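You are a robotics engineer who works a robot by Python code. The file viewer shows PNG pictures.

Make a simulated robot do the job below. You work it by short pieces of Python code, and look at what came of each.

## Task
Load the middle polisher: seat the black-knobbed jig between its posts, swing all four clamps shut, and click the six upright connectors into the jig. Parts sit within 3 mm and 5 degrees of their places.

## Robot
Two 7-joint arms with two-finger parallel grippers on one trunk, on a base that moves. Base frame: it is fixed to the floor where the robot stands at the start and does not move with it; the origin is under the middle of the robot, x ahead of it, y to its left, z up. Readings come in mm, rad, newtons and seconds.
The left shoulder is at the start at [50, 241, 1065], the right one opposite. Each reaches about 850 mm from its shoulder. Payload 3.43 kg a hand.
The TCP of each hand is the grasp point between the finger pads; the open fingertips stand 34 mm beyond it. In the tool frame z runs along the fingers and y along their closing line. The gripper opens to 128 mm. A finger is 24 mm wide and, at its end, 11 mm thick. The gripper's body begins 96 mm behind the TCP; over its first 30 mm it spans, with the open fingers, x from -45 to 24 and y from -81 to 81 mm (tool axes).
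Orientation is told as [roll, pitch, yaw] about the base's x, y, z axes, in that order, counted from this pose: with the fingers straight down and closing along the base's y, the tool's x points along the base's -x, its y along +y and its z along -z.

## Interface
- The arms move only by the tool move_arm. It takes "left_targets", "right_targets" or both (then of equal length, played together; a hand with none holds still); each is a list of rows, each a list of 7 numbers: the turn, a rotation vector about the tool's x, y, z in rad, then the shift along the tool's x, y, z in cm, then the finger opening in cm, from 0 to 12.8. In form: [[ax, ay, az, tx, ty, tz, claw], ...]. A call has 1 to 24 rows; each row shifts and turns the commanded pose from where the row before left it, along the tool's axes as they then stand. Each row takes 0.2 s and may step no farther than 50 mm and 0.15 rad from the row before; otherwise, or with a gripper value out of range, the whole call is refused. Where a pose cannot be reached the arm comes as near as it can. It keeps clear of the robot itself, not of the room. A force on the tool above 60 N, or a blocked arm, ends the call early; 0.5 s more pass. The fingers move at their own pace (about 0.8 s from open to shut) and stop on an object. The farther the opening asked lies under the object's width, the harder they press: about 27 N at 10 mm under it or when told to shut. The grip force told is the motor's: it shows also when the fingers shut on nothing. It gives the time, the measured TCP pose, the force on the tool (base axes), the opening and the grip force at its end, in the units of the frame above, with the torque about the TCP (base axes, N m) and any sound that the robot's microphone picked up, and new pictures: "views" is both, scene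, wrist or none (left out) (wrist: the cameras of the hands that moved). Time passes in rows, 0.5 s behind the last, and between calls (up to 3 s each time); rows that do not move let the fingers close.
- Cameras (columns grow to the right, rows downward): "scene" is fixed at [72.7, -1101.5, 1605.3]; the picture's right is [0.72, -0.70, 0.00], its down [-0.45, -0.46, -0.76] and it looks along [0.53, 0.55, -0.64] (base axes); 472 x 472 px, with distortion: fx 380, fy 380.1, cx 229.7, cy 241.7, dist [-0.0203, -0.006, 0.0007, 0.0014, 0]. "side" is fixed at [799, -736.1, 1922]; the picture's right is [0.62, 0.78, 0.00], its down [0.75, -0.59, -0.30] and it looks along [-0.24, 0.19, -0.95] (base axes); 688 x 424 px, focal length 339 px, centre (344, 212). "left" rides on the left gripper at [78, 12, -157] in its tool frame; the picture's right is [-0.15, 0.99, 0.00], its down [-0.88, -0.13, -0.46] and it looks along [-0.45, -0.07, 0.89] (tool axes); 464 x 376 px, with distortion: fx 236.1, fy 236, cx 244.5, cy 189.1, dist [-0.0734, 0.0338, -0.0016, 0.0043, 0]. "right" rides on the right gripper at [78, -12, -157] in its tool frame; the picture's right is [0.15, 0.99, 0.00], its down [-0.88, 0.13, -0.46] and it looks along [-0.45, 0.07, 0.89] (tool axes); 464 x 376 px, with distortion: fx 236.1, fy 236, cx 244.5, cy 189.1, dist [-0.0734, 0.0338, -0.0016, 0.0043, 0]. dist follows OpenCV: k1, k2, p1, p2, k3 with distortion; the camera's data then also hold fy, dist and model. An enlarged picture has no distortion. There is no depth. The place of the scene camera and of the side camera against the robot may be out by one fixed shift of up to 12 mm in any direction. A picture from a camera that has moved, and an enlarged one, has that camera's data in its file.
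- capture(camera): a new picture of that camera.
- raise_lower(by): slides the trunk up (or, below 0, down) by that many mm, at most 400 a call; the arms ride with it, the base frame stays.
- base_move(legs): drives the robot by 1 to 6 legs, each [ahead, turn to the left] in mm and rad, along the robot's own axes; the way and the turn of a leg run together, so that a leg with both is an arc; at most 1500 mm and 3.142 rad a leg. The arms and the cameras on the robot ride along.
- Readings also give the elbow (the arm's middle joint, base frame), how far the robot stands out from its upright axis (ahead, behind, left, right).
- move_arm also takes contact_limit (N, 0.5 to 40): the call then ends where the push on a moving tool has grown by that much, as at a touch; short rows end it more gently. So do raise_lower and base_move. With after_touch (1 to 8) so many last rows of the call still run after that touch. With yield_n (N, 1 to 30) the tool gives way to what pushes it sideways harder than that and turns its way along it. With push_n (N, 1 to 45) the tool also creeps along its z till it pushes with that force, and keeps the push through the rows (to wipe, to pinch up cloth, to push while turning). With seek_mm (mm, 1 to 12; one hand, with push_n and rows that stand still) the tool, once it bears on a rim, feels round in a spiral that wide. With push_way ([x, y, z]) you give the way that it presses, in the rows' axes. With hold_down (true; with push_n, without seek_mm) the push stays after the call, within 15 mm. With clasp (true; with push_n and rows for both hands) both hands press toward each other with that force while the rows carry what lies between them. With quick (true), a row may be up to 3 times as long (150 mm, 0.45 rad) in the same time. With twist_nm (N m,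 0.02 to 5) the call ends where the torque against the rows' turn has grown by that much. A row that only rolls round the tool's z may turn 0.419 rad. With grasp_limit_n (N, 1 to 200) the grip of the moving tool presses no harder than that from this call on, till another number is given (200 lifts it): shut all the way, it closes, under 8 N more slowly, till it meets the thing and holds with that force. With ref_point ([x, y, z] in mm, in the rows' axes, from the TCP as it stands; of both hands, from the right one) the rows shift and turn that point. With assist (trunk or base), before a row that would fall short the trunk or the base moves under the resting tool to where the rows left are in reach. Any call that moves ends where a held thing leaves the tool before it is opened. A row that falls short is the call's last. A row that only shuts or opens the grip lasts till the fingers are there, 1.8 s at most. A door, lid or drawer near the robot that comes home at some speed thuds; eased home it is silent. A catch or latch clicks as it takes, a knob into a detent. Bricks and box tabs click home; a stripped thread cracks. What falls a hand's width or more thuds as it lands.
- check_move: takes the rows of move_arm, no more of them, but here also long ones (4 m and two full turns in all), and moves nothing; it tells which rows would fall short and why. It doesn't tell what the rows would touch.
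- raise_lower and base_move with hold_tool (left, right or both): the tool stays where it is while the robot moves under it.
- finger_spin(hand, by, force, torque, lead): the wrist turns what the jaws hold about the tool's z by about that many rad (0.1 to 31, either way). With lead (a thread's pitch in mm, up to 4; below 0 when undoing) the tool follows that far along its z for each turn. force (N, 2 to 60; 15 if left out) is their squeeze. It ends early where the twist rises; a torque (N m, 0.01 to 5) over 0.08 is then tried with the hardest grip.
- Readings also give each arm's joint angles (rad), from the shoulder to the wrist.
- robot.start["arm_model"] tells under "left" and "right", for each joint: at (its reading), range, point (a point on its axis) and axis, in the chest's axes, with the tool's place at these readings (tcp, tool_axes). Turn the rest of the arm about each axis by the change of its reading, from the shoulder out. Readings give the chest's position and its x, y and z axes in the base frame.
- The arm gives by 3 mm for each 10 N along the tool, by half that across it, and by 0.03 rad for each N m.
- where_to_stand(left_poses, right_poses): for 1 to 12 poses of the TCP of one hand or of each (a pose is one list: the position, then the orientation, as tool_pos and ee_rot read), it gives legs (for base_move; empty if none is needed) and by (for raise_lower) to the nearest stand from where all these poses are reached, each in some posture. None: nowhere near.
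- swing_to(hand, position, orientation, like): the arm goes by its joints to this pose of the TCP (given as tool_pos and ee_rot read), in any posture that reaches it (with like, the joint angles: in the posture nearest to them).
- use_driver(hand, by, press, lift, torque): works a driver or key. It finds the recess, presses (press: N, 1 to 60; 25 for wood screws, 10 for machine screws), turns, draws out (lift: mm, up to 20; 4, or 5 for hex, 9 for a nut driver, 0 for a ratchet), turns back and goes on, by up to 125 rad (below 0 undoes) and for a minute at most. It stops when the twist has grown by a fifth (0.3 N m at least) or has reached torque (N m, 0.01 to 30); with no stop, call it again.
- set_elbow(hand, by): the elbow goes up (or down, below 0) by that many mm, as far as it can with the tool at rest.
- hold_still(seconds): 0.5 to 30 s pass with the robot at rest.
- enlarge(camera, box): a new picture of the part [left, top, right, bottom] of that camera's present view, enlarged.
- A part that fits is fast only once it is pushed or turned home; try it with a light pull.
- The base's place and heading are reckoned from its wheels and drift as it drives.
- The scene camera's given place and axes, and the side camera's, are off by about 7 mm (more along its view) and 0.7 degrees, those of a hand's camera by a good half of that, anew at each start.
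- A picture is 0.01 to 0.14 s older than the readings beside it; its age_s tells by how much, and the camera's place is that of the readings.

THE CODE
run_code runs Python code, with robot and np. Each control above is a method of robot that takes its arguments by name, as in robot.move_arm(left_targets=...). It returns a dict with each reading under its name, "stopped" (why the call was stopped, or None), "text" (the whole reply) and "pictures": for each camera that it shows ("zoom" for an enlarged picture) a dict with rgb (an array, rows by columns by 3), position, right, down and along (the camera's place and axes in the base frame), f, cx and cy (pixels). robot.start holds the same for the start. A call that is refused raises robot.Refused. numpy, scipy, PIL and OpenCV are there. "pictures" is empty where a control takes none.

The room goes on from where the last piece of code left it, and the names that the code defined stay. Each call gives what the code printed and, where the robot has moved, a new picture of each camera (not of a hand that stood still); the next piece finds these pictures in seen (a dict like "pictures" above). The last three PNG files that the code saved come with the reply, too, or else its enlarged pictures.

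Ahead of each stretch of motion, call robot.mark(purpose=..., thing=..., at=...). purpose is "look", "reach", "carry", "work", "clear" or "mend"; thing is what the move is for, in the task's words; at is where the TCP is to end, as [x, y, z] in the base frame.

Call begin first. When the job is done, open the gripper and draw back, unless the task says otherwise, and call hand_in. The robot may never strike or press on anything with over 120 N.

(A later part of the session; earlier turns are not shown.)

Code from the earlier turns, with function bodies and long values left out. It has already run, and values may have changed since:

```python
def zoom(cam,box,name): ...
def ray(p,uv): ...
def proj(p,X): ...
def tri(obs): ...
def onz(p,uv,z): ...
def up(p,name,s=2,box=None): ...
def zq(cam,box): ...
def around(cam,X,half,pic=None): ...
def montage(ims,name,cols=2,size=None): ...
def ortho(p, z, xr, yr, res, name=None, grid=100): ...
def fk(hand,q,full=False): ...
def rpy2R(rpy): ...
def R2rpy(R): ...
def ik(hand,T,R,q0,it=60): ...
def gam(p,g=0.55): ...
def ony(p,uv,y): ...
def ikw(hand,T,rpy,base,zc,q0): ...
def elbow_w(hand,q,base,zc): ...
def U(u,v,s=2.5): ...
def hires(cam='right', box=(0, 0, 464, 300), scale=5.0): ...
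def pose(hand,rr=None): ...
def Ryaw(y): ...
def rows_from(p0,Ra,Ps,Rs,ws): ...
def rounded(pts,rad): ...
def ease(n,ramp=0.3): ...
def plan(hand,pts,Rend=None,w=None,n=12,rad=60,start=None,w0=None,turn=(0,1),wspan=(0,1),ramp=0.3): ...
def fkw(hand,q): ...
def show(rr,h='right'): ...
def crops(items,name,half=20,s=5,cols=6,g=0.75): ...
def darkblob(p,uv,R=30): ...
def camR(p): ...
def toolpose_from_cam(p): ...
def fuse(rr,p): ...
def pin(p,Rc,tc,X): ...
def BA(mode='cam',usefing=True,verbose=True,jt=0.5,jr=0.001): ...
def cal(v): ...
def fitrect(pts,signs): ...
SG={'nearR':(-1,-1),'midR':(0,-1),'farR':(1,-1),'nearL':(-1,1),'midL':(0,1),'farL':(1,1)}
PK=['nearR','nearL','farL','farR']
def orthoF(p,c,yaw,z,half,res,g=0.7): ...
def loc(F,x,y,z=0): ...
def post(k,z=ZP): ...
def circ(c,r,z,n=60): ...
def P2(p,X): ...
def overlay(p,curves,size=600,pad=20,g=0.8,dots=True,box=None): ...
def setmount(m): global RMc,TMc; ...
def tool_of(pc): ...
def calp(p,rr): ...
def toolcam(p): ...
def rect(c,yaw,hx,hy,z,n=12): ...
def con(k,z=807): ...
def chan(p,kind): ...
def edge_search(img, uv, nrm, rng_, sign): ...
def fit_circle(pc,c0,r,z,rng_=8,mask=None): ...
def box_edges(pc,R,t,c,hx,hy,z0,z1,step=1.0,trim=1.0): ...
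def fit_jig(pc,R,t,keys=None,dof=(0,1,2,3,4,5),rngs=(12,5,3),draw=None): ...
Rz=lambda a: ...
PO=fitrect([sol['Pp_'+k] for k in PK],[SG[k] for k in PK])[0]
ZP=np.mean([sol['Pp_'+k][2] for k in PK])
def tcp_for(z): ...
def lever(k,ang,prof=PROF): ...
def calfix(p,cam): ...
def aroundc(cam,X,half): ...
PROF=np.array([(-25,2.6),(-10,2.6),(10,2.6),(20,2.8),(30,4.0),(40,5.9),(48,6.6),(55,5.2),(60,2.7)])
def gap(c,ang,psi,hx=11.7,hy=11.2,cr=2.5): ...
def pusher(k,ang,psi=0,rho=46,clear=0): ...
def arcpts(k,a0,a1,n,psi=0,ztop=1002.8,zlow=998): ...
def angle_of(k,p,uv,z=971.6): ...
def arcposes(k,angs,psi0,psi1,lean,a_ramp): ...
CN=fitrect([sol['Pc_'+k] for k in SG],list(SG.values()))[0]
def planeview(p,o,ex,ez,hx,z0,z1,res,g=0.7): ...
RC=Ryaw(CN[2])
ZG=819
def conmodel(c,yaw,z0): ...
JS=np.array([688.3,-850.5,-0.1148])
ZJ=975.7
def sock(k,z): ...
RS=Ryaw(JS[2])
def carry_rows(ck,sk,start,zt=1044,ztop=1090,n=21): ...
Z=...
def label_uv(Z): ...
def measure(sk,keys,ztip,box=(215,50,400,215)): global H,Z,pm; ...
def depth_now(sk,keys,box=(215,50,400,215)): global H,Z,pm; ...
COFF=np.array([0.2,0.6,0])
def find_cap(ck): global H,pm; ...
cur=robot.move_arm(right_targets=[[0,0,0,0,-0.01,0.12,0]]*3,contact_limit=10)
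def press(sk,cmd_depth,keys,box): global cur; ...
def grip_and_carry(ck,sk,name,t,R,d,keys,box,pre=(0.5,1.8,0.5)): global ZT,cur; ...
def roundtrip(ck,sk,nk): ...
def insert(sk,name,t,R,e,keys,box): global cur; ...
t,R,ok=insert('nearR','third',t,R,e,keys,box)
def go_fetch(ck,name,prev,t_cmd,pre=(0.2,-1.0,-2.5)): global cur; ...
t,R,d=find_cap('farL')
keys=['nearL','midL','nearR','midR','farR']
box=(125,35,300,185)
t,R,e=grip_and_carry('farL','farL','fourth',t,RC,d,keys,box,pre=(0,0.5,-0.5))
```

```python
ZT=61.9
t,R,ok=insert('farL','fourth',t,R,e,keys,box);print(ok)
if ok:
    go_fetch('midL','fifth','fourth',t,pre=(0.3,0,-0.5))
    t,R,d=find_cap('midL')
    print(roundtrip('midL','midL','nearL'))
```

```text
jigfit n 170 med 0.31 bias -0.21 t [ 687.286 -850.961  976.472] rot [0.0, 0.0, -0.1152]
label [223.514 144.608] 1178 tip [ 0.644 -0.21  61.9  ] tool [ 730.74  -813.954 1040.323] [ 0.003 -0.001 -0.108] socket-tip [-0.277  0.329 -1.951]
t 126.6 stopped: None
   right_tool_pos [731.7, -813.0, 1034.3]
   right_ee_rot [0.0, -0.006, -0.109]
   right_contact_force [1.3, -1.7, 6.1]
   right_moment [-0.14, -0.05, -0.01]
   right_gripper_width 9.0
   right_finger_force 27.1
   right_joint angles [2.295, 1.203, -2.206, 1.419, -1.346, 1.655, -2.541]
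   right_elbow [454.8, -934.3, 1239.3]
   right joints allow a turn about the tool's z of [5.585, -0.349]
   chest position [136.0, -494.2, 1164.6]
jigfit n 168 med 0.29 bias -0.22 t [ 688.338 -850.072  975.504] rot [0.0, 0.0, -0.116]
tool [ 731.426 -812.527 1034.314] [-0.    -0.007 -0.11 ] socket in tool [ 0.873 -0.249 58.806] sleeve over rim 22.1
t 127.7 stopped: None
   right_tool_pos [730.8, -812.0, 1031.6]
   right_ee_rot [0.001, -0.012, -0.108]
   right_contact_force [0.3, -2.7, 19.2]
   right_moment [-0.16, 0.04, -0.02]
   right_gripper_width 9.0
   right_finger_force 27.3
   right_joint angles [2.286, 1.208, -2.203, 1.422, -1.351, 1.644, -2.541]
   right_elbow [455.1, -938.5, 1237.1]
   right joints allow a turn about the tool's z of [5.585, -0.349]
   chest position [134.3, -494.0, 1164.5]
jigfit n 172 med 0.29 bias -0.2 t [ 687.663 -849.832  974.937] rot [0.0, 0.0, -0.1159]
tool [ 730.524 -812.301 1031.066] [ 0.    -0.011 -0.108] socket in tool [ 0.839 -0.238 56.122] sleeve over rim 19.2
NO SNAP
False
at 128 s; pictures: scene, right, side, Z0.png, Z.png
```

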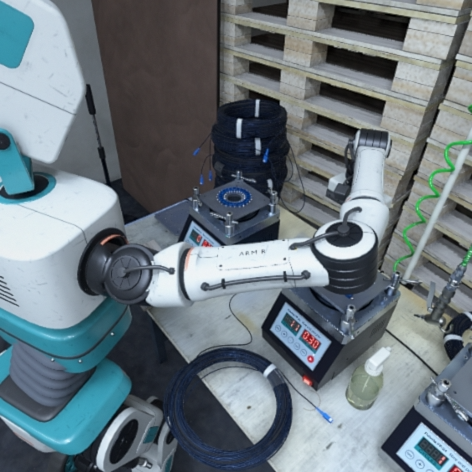

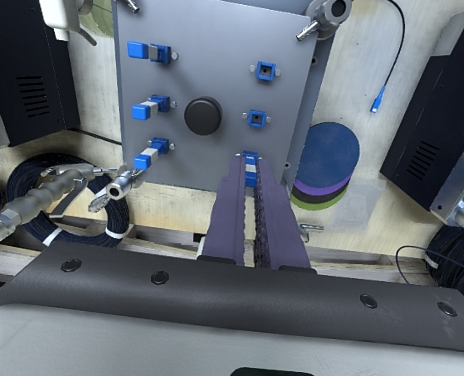

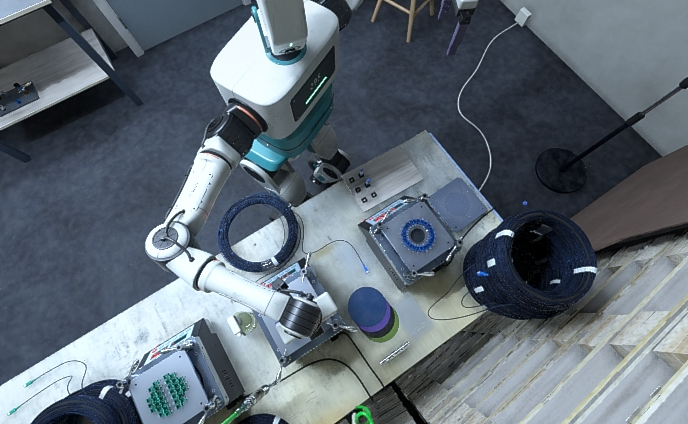

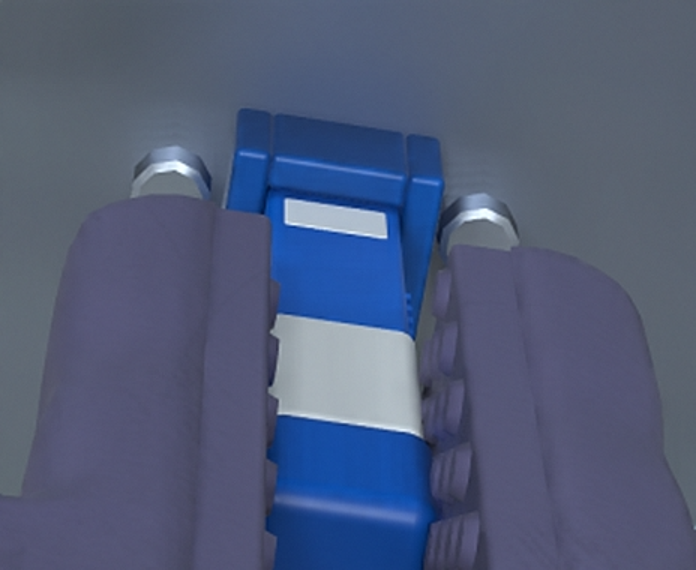

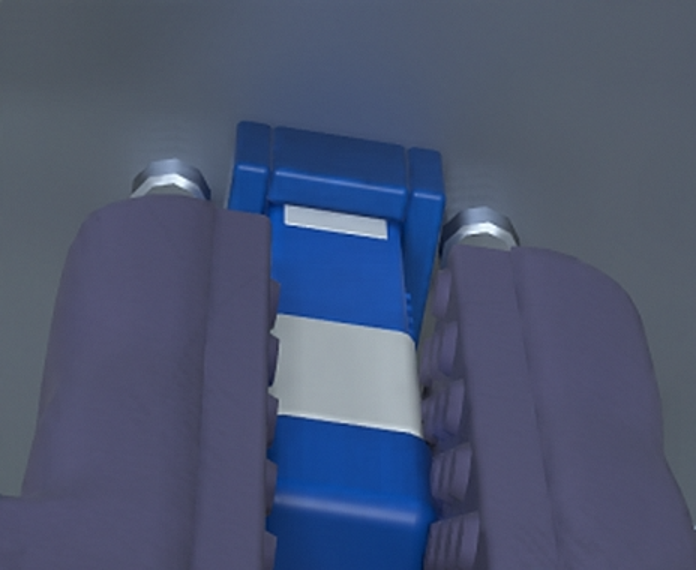

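```python
def press(sk,cmd_depth,keys,box,to=18.5):
    global cur
    D=to-cmd_depth;n=int(np.ceil(D/2.1))
    cur=robot.move_arm(right_targets=[[0,0,0,0,0,D/n/10,0]]*n);show(cur)
    heard=cur.get('heard')
    tp,R,h=depth_now(sk,keys,box)
    if not heard or h>17.2: up(Z,'Z',1.5);print('NO SNAP');return tp,R,False
    back=to-9.3+2.8
    cur=robot.move_arm(right_targets=[[0,0,0,0,0,-back*f_/10,0] for f_ in(0.45,0.35,0.2)]);show(cur)
    tp,R,h=depth_now(sk,keys,box);up(Z,'Z',1.5)
    return tp,R,(cur['right_contact_force'][2]<-2 and h<17.2)
t,R,ok=press('farL',16.0,keys,box,to=19);print(ok)
if ok:
    go_fetch('midL','fifth','fourth',t,pre=(0.3,0,-0.5))
    t,R,d=find_cap('midL')
    print(roundtrip('midL','midL','nearL'))
```

```text
t 128.2 stopped: None
   right_tool_pos [731.4, -812.8, 1026.9]
   right_ee_rot [-0.001, -0.01, -0.109]
   right_contact_force [0.2, -2.5, 16.1]
   right_moment [-0.17, 0.01, 0.01]
   right_gripper_width 9.0
   right_finger_force 27.0
   right_joint angles [2.278, 1.208, -2.204, 1.422, -1.351, 1.639, -2.541]
   right_elbow [455.8, -937.4, 1236.0]
   right joints allow a turn about the tool's z of [5.585, -0.349]
   chest position [134.4, -494.3, 1164.4]
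   heard snap
jigfit n 174 med 0.28 bias -0.25 t [ 688.065 -850.629  975.314] rot [0.0, 0.0, -0.1159]
tool [ 731.093 -813.062 1027.198] [-0.001 -0.009 -0.109] socket in tool [ 0.859 -0.228 51.88 ] sleeve over rim 15.2
t 129.0 stopped: None
   right_tool_pos [731.9, -813.0, 1026.9]
   right_ee_rot [0.002, -0.001, -0.107]
   right_contact_force [2.4, 0.4, -6.2]
   right_moment [0.0, -0.12, 0.03]
   right_gripper_width 9.0
   right_finger_force 27.2
   right_joint angles [2.279, 1.21, -2.199, 1.421, -1.347, 1.648, -2.543]
   right_elbow [455.8, -937.4, 1236.0]
   right joints allow a turn about the tool's z of [5.585, -0.349]
   chest position [136.7, -494.0, 1164.6]
jigfit n 175 med 0.28 bias -0.27 t [ 688.64  -850.089  975.002] rot [0.0, 0.0, -0.1149]
tool [ 732.069 -812.706 1026.863] [ 0.002 -0.001 -0.108] socket in tool [ 0.889 -0.194 51.86 ] sleeve over rim 15.65
True
released at [ 731.806 -812.658 1027.683] [ 0.003 -0.001 -0.108]
max step 4.500268089859567
every row is in reach
t 135.2 stopped: None
   right_tool_pos [466.2, -394.7, 820.8]
   right_ee_rot [-0.001, -0.001, -0.147]
   right_contact_force [0.3, -0.2, 0.2]
   right_moment [0.04, 0.01, -0.01]
   right_gripper_width 22.0
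   right_finger_force 0.0
   right_joint angles [1.873, 0.084, -2.232, 1.909, -1.452, 0.887, -0.97]
   right_elbow [552.0, -612.7, 1242.6]
   right joints allow a turn about the tool's z of [4.189, -1.92]
   chest position [136.7, -493.5, 1163.2]
cap n 48 med 1.31 bias 0.36 cap-model [-0.391  0.641  0.   ] to go [ 1.989  0.756 -1.244] rpy [-0.001 -0.001 -0.147]
every row is in reach
at 135 s; pictures: scene, right, side, Z.png, cap.png
```

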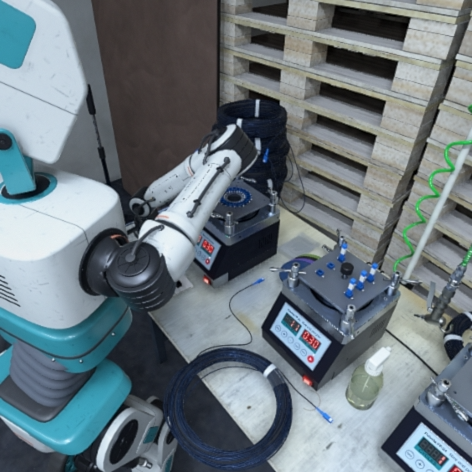

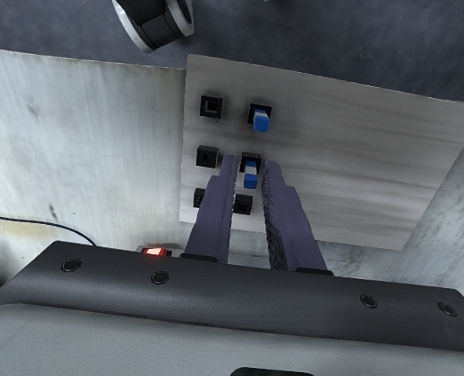

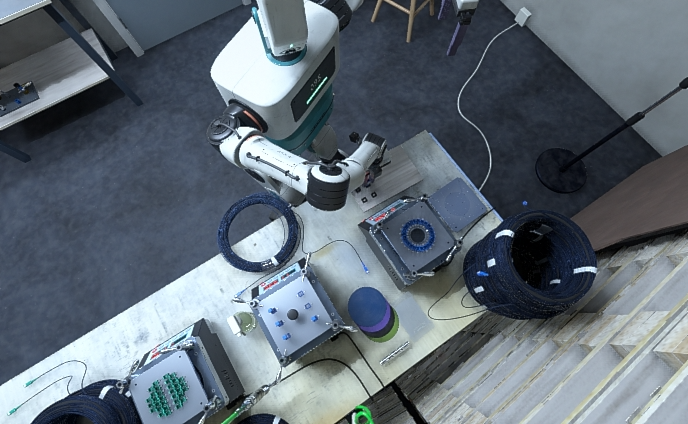

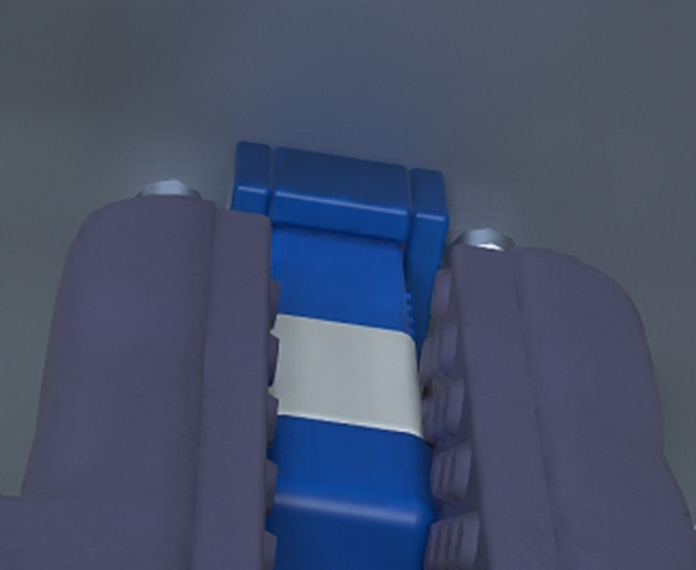

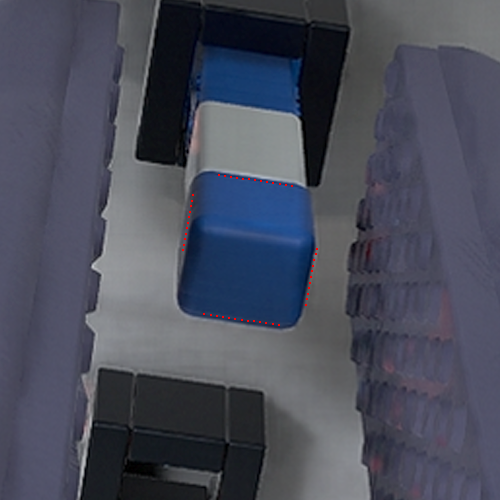

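```python
keys=['nearL','nearR','midR','farR'];box=(135,85,290,200)
t,R,e=grip_and_carry('midL','midL','fifth',t,Ryaw(CN[2]+0.004),d,keys,box,pre=(-0.5,-0.8,-1.5))
```

```text
t 135.8 stopped: None
   right_tool_pos [467.5, -394.0, 819.1]
   right_ee_rot [0.001, -0.001, -0.147]
   right_contact_force [0.2, -0.1, -0.4]
   right_moment [0.0, 0.0, 0.01]
   right_gripper_width 9.0
   right_finger_force 26.7
   right_joint angles [1.869, 0.084, -2.234, 1.902, -1.452, 0.887, -0.977]
   right_elbow [551.3, -612.8, 1241.7]
   right joints allow a turn about the tool's z of [4.189, -1.92]
   chest position [136.7, -493.5, 1163.2]
tip z 61.70819219355201
max step 4.203112096940905
every row is in reach
t 140.2 stopped: None
   right_tool_pos [691.9, -809.6, 1042.5]
   right_ee_rot [-0.004, -0.001, -0.118]
   right_contact_force [-0.6, -0.8, 0.2]
   right_moment [0.01, -0.04, 0.05]
   right_gripper_width 9.0
   right_finger_force 26.7
   right_joint angles [2.37, 1.311, -2.176, 1.599, -1.382, 1.738, -2.435]
   right_elbow [437.2, -959.0, 1226.5]
   right joints allow a turn about the tool's z of [5.411, -0.524]
   chest position [136.4, -493.1, 1165.0]
jigfit n 130 med 0.22 bias -0.27 t [ 687.588 -850.606  975.949] rot [0.0, 0.0, -0.1166]
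label [222.652 148.187] 1174 tip [ 0.339 -0.247 61.708] tool [ 691.695 -809.584 1043.213] [-0.004 -0.001 -0.118] socket-tip [ 1.113  1.177 -5.557]
at 140 s; pictures: scene, right, side, Z.png, H.png
```

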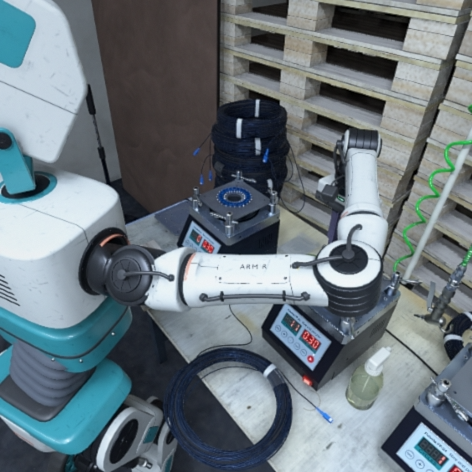

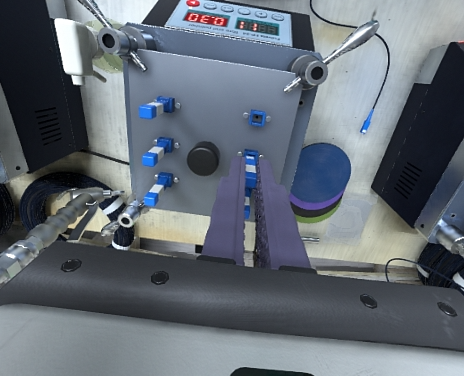

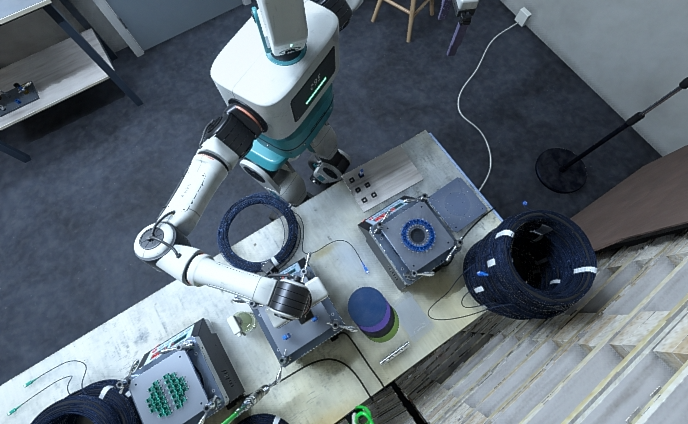

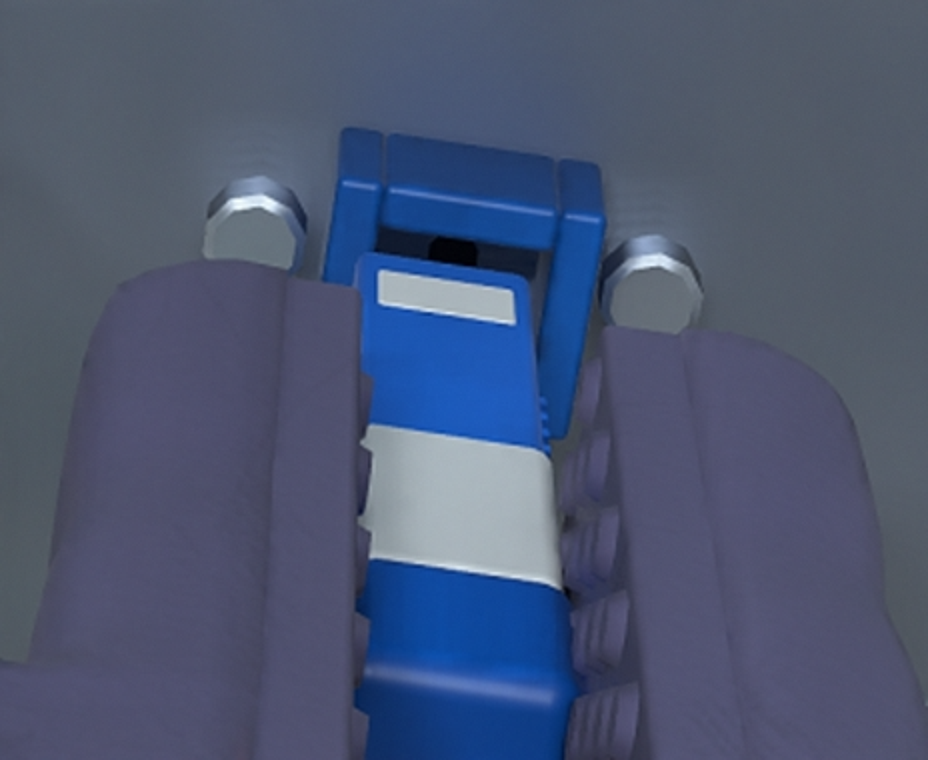

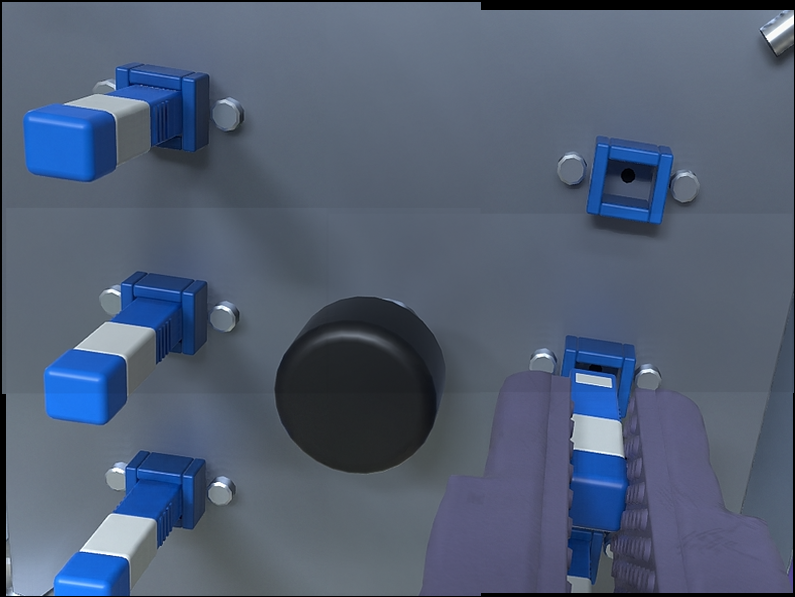

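```python
t,R,ok=insert('midL','fifth',t,R,e,keys,box);print(ok)
if ok:
    go_fetch('nearL','sixth','fifth',t,pre=(0.8,0,-1))
    t,R,d=find_cap('nearL')
    print(roundtrip('nearL','nearL','nearL'))
```

```text
jigfit n 127 med 0.14 bias -0.28 t [ 688.212 -850.457  976.622] rot [0.0, 0.0, -0.1165]
label [222.714 148.22 ] 1170 tip [ 0.337 -0.24  61.708] tool [ 693.891 -807.943 1040.662] [-0.004 -0.003 -0.118] socket-tip [-0.602 -0.344 -2.332]
t 142.4 stopped: None
   right_tool_pos [692.8, -808.1, 1035.1]
   right_ee_rot [-0.005, -0.005, -0.118]
   right_contact_force [-0.2, -1.1, 8.3]
   right_moment [-0.1, 0.01, -0.01]
   right_gripper_width 9.0
   right_finger_force 27.0
   right_joint angles [2.349, 1.312, -2.176, 1.606, -1.391, 1.716, -2.431]
   right_elbow [435.4, -957.5, 1223.7]
   right joints allow a turn about the tool's z of [5.411, -0.524]
   chest position [137.3, -492.9, 1165.4]
jigfit n 136 med 0.19 bias -0.27 t [ 687.834 -850.628  975.655] rot [0.0, 0.0, -0.1168]
tool [ 692.949 -808.459 1034.916] [-0.005 -0.004 -0.118] socket in tool [ 0.419 -0.208 59.261] sleeve over rim 22.3
t 143.9 stopped: None
   right_tool_pos [693.3, -807.9, 1028.4]
   right_ee_rot [-0.008, -0.01, -0.117]
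   right_contact_force [-1.3, -4.3, 19.2]
   right_moment [-0.2, 0.05, 0.01]
   right_gripper_width 9.0
   right_finger_force 26.9
   right_joint angles [2.332, 1.319, -2.176, 1.616, -1.401, 1.698, -2.428]
   right_elbow [435.8, -954.4, 1220.9]
   right joints allow a turn about the tool's z of [5.411, -0.524]
   chest position [134.1, -493.7, 1165.3]
   heard snap
jigfit n 129 med 0.2 bias -0.24 t [ 688.404 -850.207  975.569] rot [0.0, 0.0, -0.1159]
tool [ 693.217 -807.746 1027.975] [-0.008 -0.01  -0.117] socket in tool [ 0.377 -0.322 52.409] sleeve over rim 15.2
t 144.7 stopped: None
   right_tool_pos [693.8, -808.3, 1028.4]
   right_ee_rot [-0.004, -0.002, -0.117]
   right_contact_force [0.8, 1.3, -3.8]
   right_moment [0.01, -0.04, 0.02]
   right_gripper_width 9.0
   right_finger_force 26.9
   right_joint angles [2.332, 1.321, -2.171, 1.613, -1.395, 1.707, -2.429]
   right_elbow [435.8, -954.4, 1220.9]
   right joints allow a turn about the tool's z of [5.411, -0.524]
   chest position [136.8, -494.3, 1165.0]
jigfit n 136 med 0.19 bias -0.33 t [ 687.886 -850.505  976.041] rot [0.0, 0.0, -0.1162]
tool [ 693.161 -808.366 1028.322] [-0.004 -0.002 -0.117] socket in tool [ 0.436 -0.273 52.282] sleeve over rim 15.6
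True
released at [ 693.152 -808.474 1028.518] [-0.002 -0.002 -0.117]
max step 4.470223707183405
every row is in reach
t 150.4 stopped: None
   right_tool_pos [424.1, -387.2, 819.1]
   right_ee_rot [-0.001, -0.004, -0.153]
   right_contact_force [0.1, -0.1, -0.3]
   right_moment [-0.05, 0.01, 0.03]
   right_gripper_width 21.7
   right_finger_force 0.0
   right_joint angles [1.895, -0.017, -2.224, 1.965, -1.478, 0.857, -0.806]
   right_elbow [534.1, -583.7, 1250.4]
   right joints allow a turn about the tool's z of [3.84, -2.094]
   chest position [135.7, -495.0, 1164.5]
cap n 48 med 1.33 bias 0.23 cap-model [-0.554  0.443  0.   ] to go [-1.677  0.212  0.475] rpy [-0.002 -0.004 -0.153]
every row is in reach
at 150 s; pictures: scene, right, side, Z0.png, Z.png, cap.png
```

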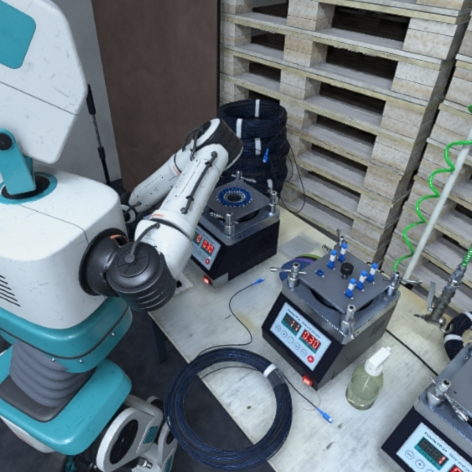

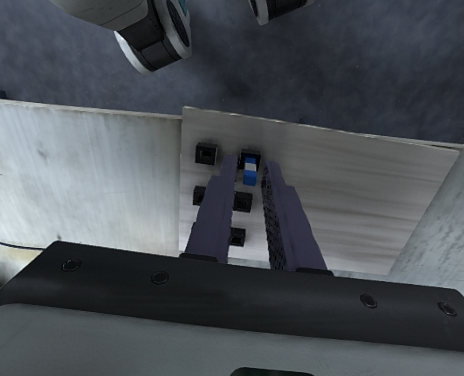

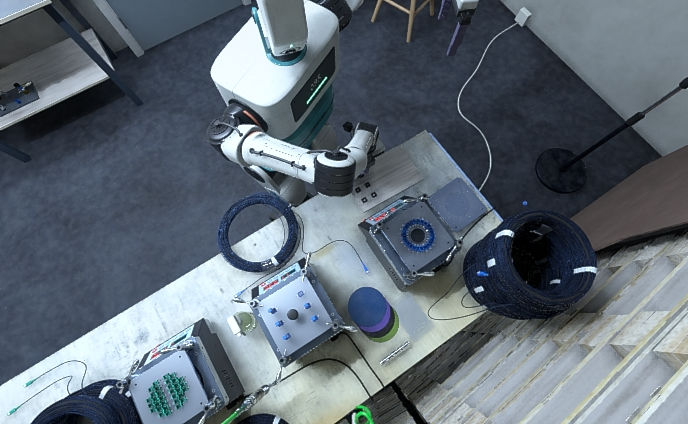

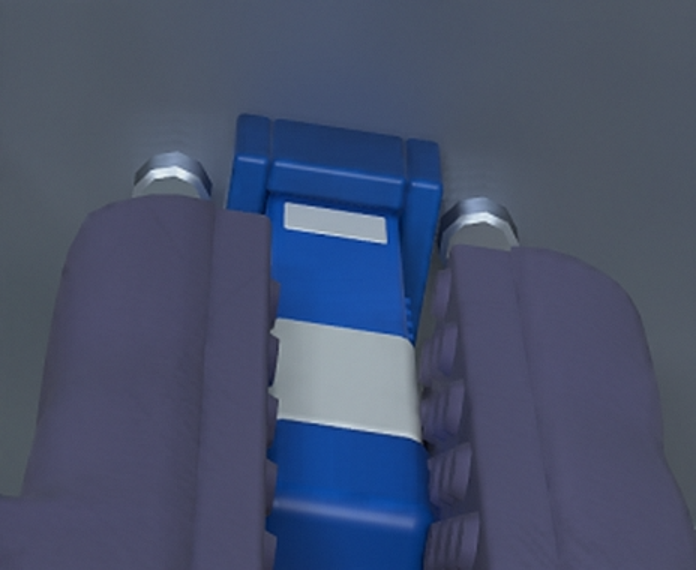

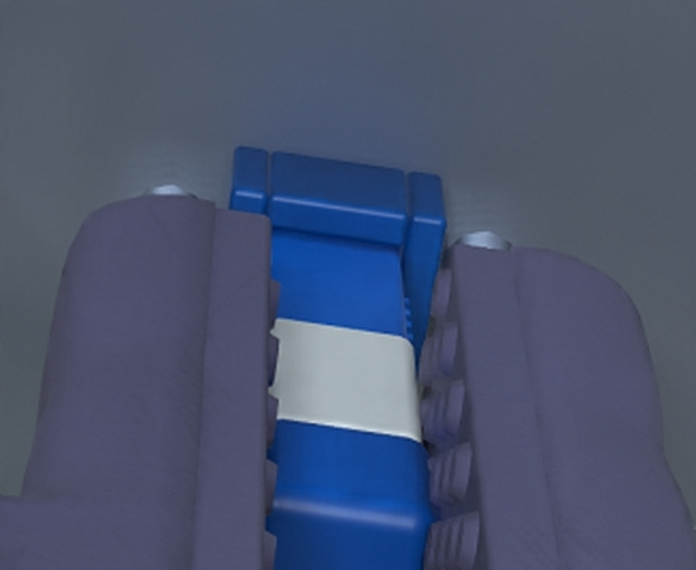

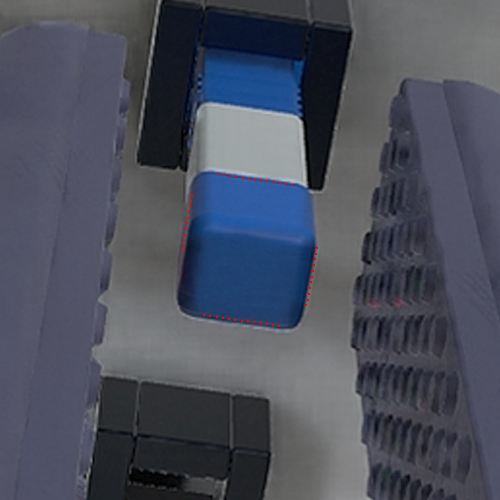

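```python
keys=['nearL','nearR','midR','farR'];box=(135,115,277,230)
t,R,e=grip_and_carry('nearL','nearL','sixth',t,RC,d,keys,box,pre=(0,0,-1.5))
RJ,tJ=fit_jig(pm,Rz(JS[2]),np.array([JS[0],JS[1],ZJ]),keys=keys,dof=(0,1,2,5),draw='H')
```

```text
t 151.0 stopped: None
   right_tool_pos [422.6, -387.8, 820.9]
   right_ee_rot [-0.001, -0.003, -0.153]
   right_contact_force [-0.8, 0.2, 0.2]
   right_moment [0.01, 0.03, 0.03]
   right_gripper_width 9.2
   right_finger_force 26.8
   right_joint angles [1.897, -0.019, -2.222, 1.969, -1.478, 0.859, -0.801]
   right_elbow [535.8, -583.6, 1250.5]
   right joints allow a turn about the tool's z of [3.84, -2.094]
   chest position [135.7, -495.0, 1164.5]
tip z 62.76109134436763
max step 4.1700961517445565
every row is in reach
t 155.4 stopped: None
   right_tool_pos [653.0, -803.7, 1042.8]
   right_ee_rot [-0.003, 0.002, -0.12]
   right_contact_force [-0.5, 0.4, 0.6]
   right_moment [-0.03, -0.03, -0.01]
   right_gripper_width 9.2
   right_finger_force 26.8
   right_joint angles [2.405, 1.414, -2.129, 1.768, -1.4, 1.81, -2.337]
   right_elbow [416.0, -970.9, 1206.6]
   right joints allow a turn about the tool's z of [5.236, -0.524]
   chest position [135.7, -495.0, 1165.0]
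jigfit n 124 med 0.17 bias -0.32 t [ 687.275 -850.028  975.597] rot [0.0, 0.0, -0.1157]
label [225.611 151.364] 1189 tip [-0.303  0.157 62.761] tool [ 653.106 -803.458 1042.947] [-0.002  0.003 -0.119] socket-tip [ 1.148 -0.479 -4.589]
jigfit n 124 med 0.17 bias -0.32 t [ 687.275 -850.028  975.597] rot [0.0, 0.0, -0.1157]
at 155 s; pictures: scene, right, side, Z.png, H.png
```

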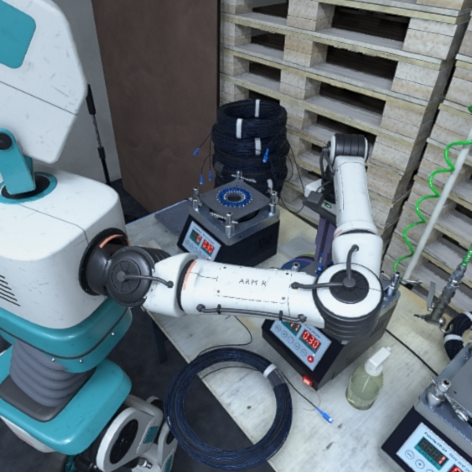

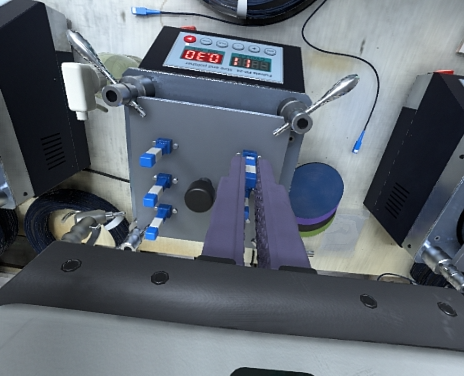

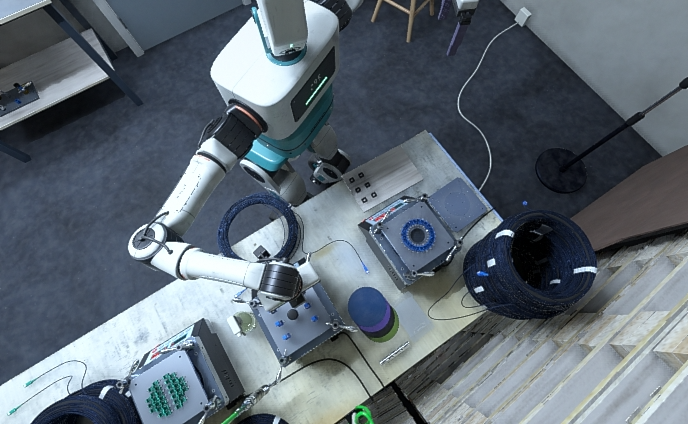

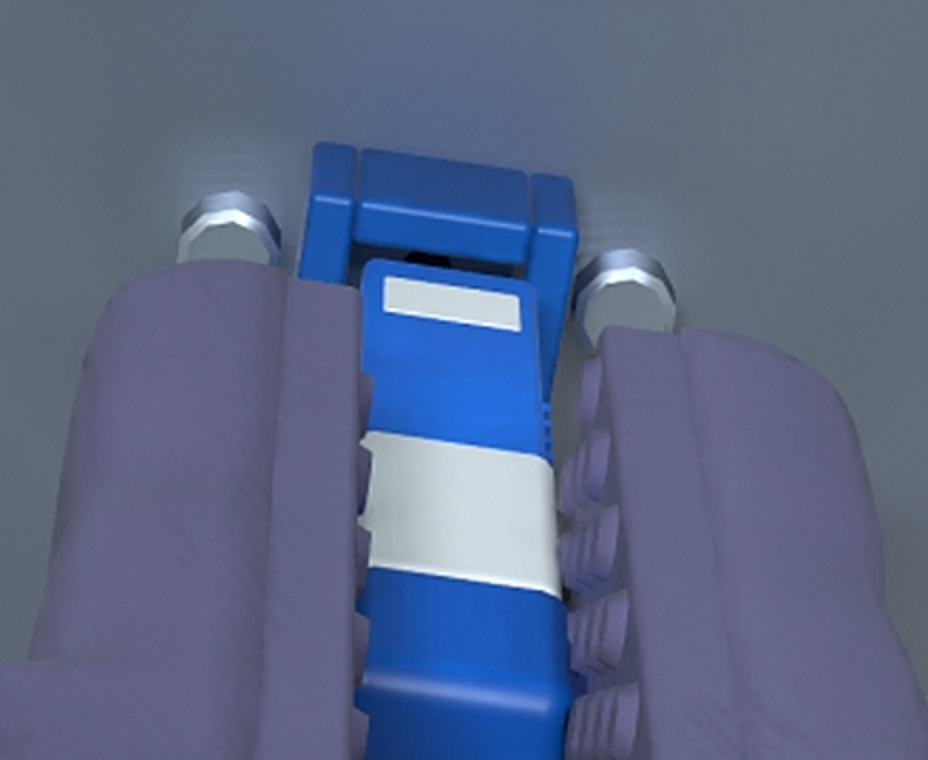

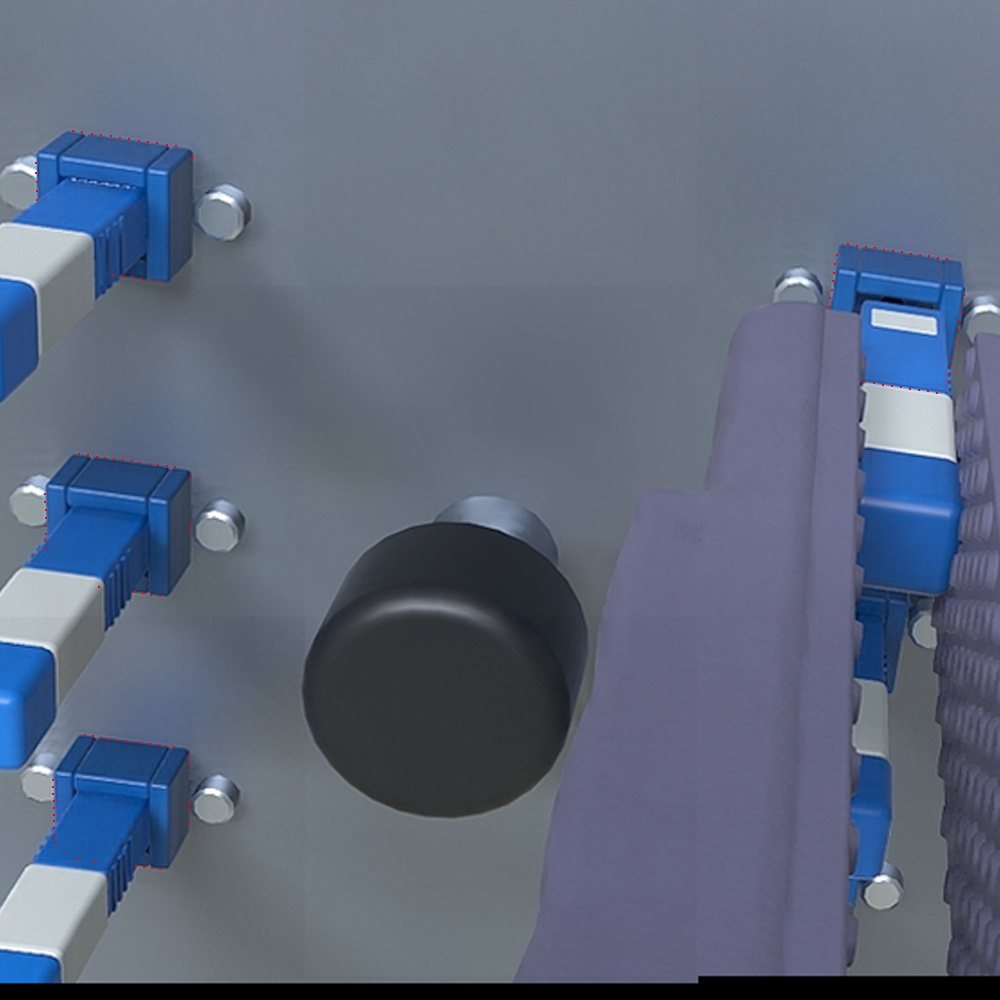

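```python
t,R,ok=insert('nearL','sixth',t,R,e,keys,box);print(ok)
```

```text
jigfit n 125 med 0.16 bias -0.36 t [ 688.715 -850.067  975.829] rot [0.0, 0.0, -0.1161]
label [225.51  151.367] 1179 tip [-0.305  0.147 62.761] tool [ 656.152 -804.1   1039.994] [-0.002  0.001 -0.12 ] socket-tip [-0.552  0.178 -1.403]
t 157.5 stopped: None
   right_tool_pos [656.0, -804.1, 1034.0]
   right_ee_rot [-0.005, -0.001, -0.121]
   right_contact_force [-0.4, -1.5, 5.2]
   right_moment [-0.06, -0.03, 0.04]
   right_gripper_width 9.2
   right_finger_force 27.2
   right_joint angles [2.386, 1.417, -2.133, 1.772, -1.412, 1.789, -2.339]
   right_elbow [415.2, -973.8, 1205.5]
   right joints allow a turn about the tool's z of [5.236, -0.524]
   chest position [135.6, -495.2, 1164.4]
jigfit n 117 med 0.16 bias -0.34 t [ 687.666 -850.362  974.351] rot [0.0, 0.0, -0.1164]
tool [ 654.944 -803.993 1033.936] [-0.005 -0.    -0.12 ] socket in tool [ 0.117  0.042 59.586] sleeve over rim 22.95
t 158.9 stopped: None
   right_tool_pos [655.8, -802.8, 1028.1]
   right_ee_rot [-0.007, -0.008, -0.119]
   right_contact_force [-0.6, -3.9, 15.6]
   right_moment [-0.17, 0.04, -0.02]
   right_gripper_width 9.2
   right_finger_force 26.8
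   right_joint angles [2.368, 1.424, -2.135, 1.782, -1.426, 1.772, -2.337]
   right_elbow [416.3, -973.6, 1201.1]
   right joints allow a turn about the tool's z of [5.236, -0.524]
   chest position [135.4, -492.9, 1163.9]
   heard snap
jigfit n 110 med 0.1 bias -0.34 t [ 688.189 -850.082  975.244] rot [0.0, 0.0, -0.1156]
tool [ 655.134 -803.23  1027.956] [-0.007 -0.006 -0.119] socket in tool [ 0.072 -0.342 52.716] sleeve over rim 15.75
t 159.7 stopped: None
   right_tool_pos [656.3, -803.2, 1028.2]
   right_ee_rot [-0.003, 0.004, -0.119]
   right_contact_force [0.1, 1.6, -6.8]
   right_moment [0.04, -0.06, 0.02]
   right_gripper_width 9.2
   right_finger_force 27.1
   right_joint angles [2.368, 1.424, -2.128, 1.778, -1.417, 1.78, -2.339]
   right_elbow [416.3, -973.6, 1201.1]
   right joints allow a turn about the tool's z of [5.236, -0.524]
   chest position [137.5, -493.4, 1163.4]
jigfit n 116 med 0.12 bias -0.28 t [ 687.855 -850.052  975.302] rot [0.0, 0.0, -0.1164]
tool [ 655.303 -803.521 1028.119] [-0.002  0.004 -0.119] socket in tool [ 0.077 -0.308 52.819] sleeve over rim 16.3
True
at 160 s; pictures: scene, right, side, Z0.png, Z.png
```

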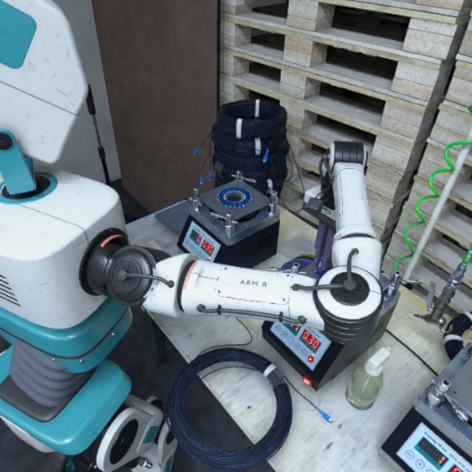

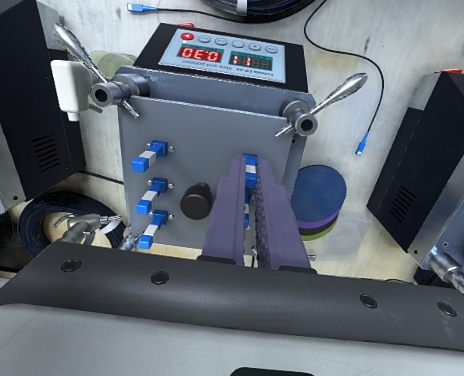

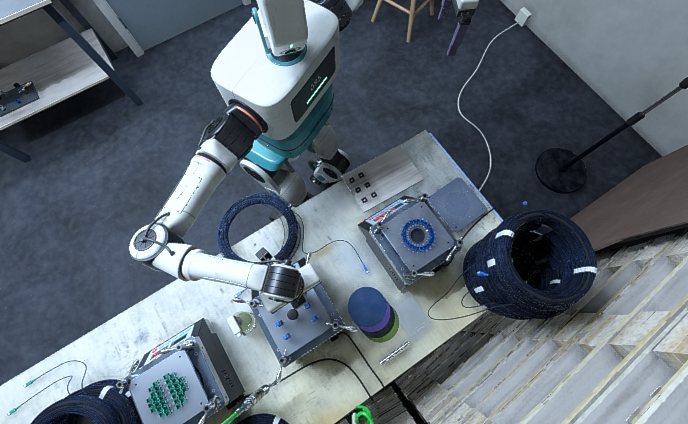

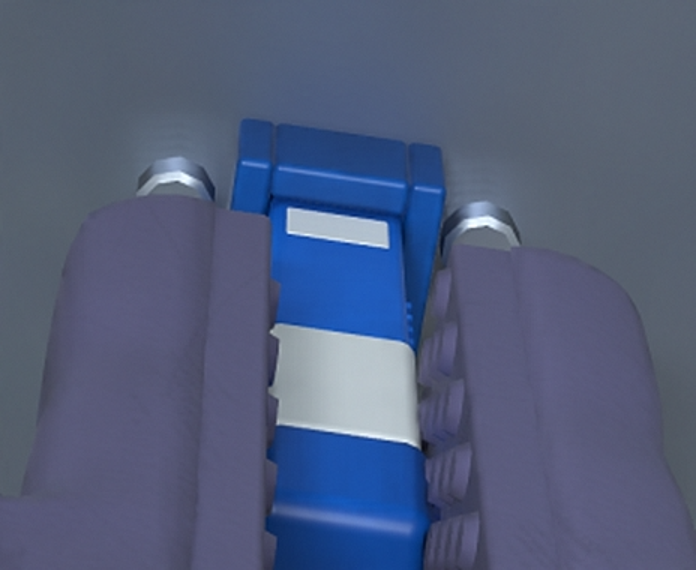

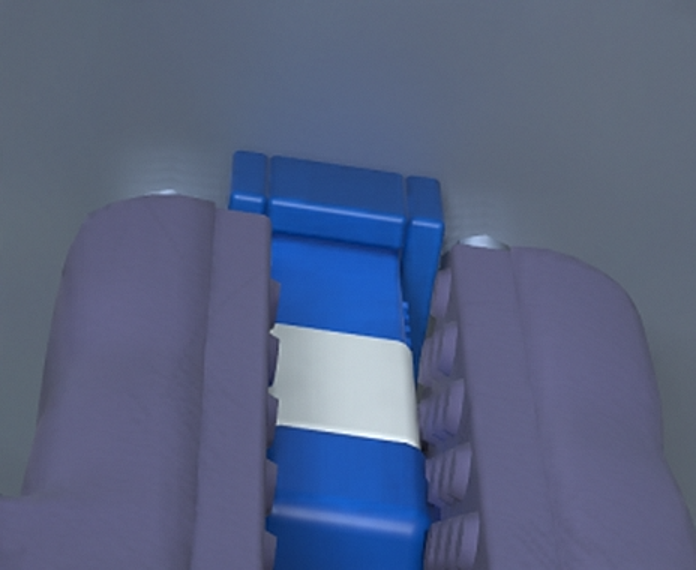

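```python
TE=[490,-500,1120]
robot.mark(purpose="clear",thing="sixth upright connector",at=TE)
cur=robot.move_arm(right_targets=[[0,0,0,0,0,0,2.2]])
t0=pose('right')[0]
rows=plan('right',[[t0[0],t0[1],1100],TE],RS,w=128,w0=22,n=13,rad=30,start=(t0,RS),wspan=(0.3,0.9),ramp=0.25)
ckt=robot.check_move(right_targets=rows)['text'];print(ckt,np.linalg.norm(np.array(rows)[:,3:6],axis=1).max());assert ckt.startswith('every')
cur=robot.move_arm(right_targets=rows);show(cur)
FS=calfix(hires('side',(225,240,365,385)),'side');FC=calfix(hires('scene',(275,225,415,340)),'scene')
dia=np.degrees(np.arctan2(PO[4],PO[3]))
fin={'nearR':180+dia,'nearL':180-dia,'farR':-dia,'farL':dia}
curves=[]
for k in SG: curves.append(rect(sock(k,0),JS[2],4.5,5.05,ZJ-9.2+49.3,6))
for k in fin: curves+=lever(k,fin[k],PROF[[0,-1]])
curves.append(rect(PO,PO[2],80,77.5,ZJ-9,50))
overlay(FS,curves,1100).save('fs.png');overlay(FC,curves,1100).save('fc.png')
for p in(FS,FC): fit_jig(p,Rz(JS[2]),np.array([JS[0],JS[1],ZJ]),dof=(0,1,5),rngs=(4,2,2))
print('posts centre',np.mean([fit_circle(FS,post(k),4.65,ZP,3)[0][:2] for k in PK],0),PO)
```

```text
every row is in reach 4.178656158433078
t 163.9 stopped: None
   right_tool_pos [487.1, -499.7, 1122.2]
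   right_ee_rot [-0.002, -0.003, -0.119]
   right_contact_force [-0.5, 0.1, -0.2]
   right_moment [0.0, 0.03, -0.02]
   right_gripper_width 127.9
   right_finger_force 0.0
   right_joint angles [2.426, 0.623, -1.848, 2.014, -0.855, 1.531, -1.405]
   right_elbow [488.5, -799.2, 1361.0]
   right joints allow a turn about the tool's z of [4.887, -1.745]
   chest position [136.4, -494.4, 1161.5]
jigfit n 232 med 0.47 bias 0.28 t [ 687.39  -850.982  975.7  ] rot [0.0, 0.0, -0.1146]
jigfit n 221 med 0.12 bias -0.21 t [ 688.115 -850.181  975.7  ] rot [0.0, 0.0, -0.116]
posts centre [ 687.81  -849.544] [ 688.037 -849.455   -0.115   81.573   79.076]
at 164 s; pictures: scene, right, side, fs.png, fc.png
```

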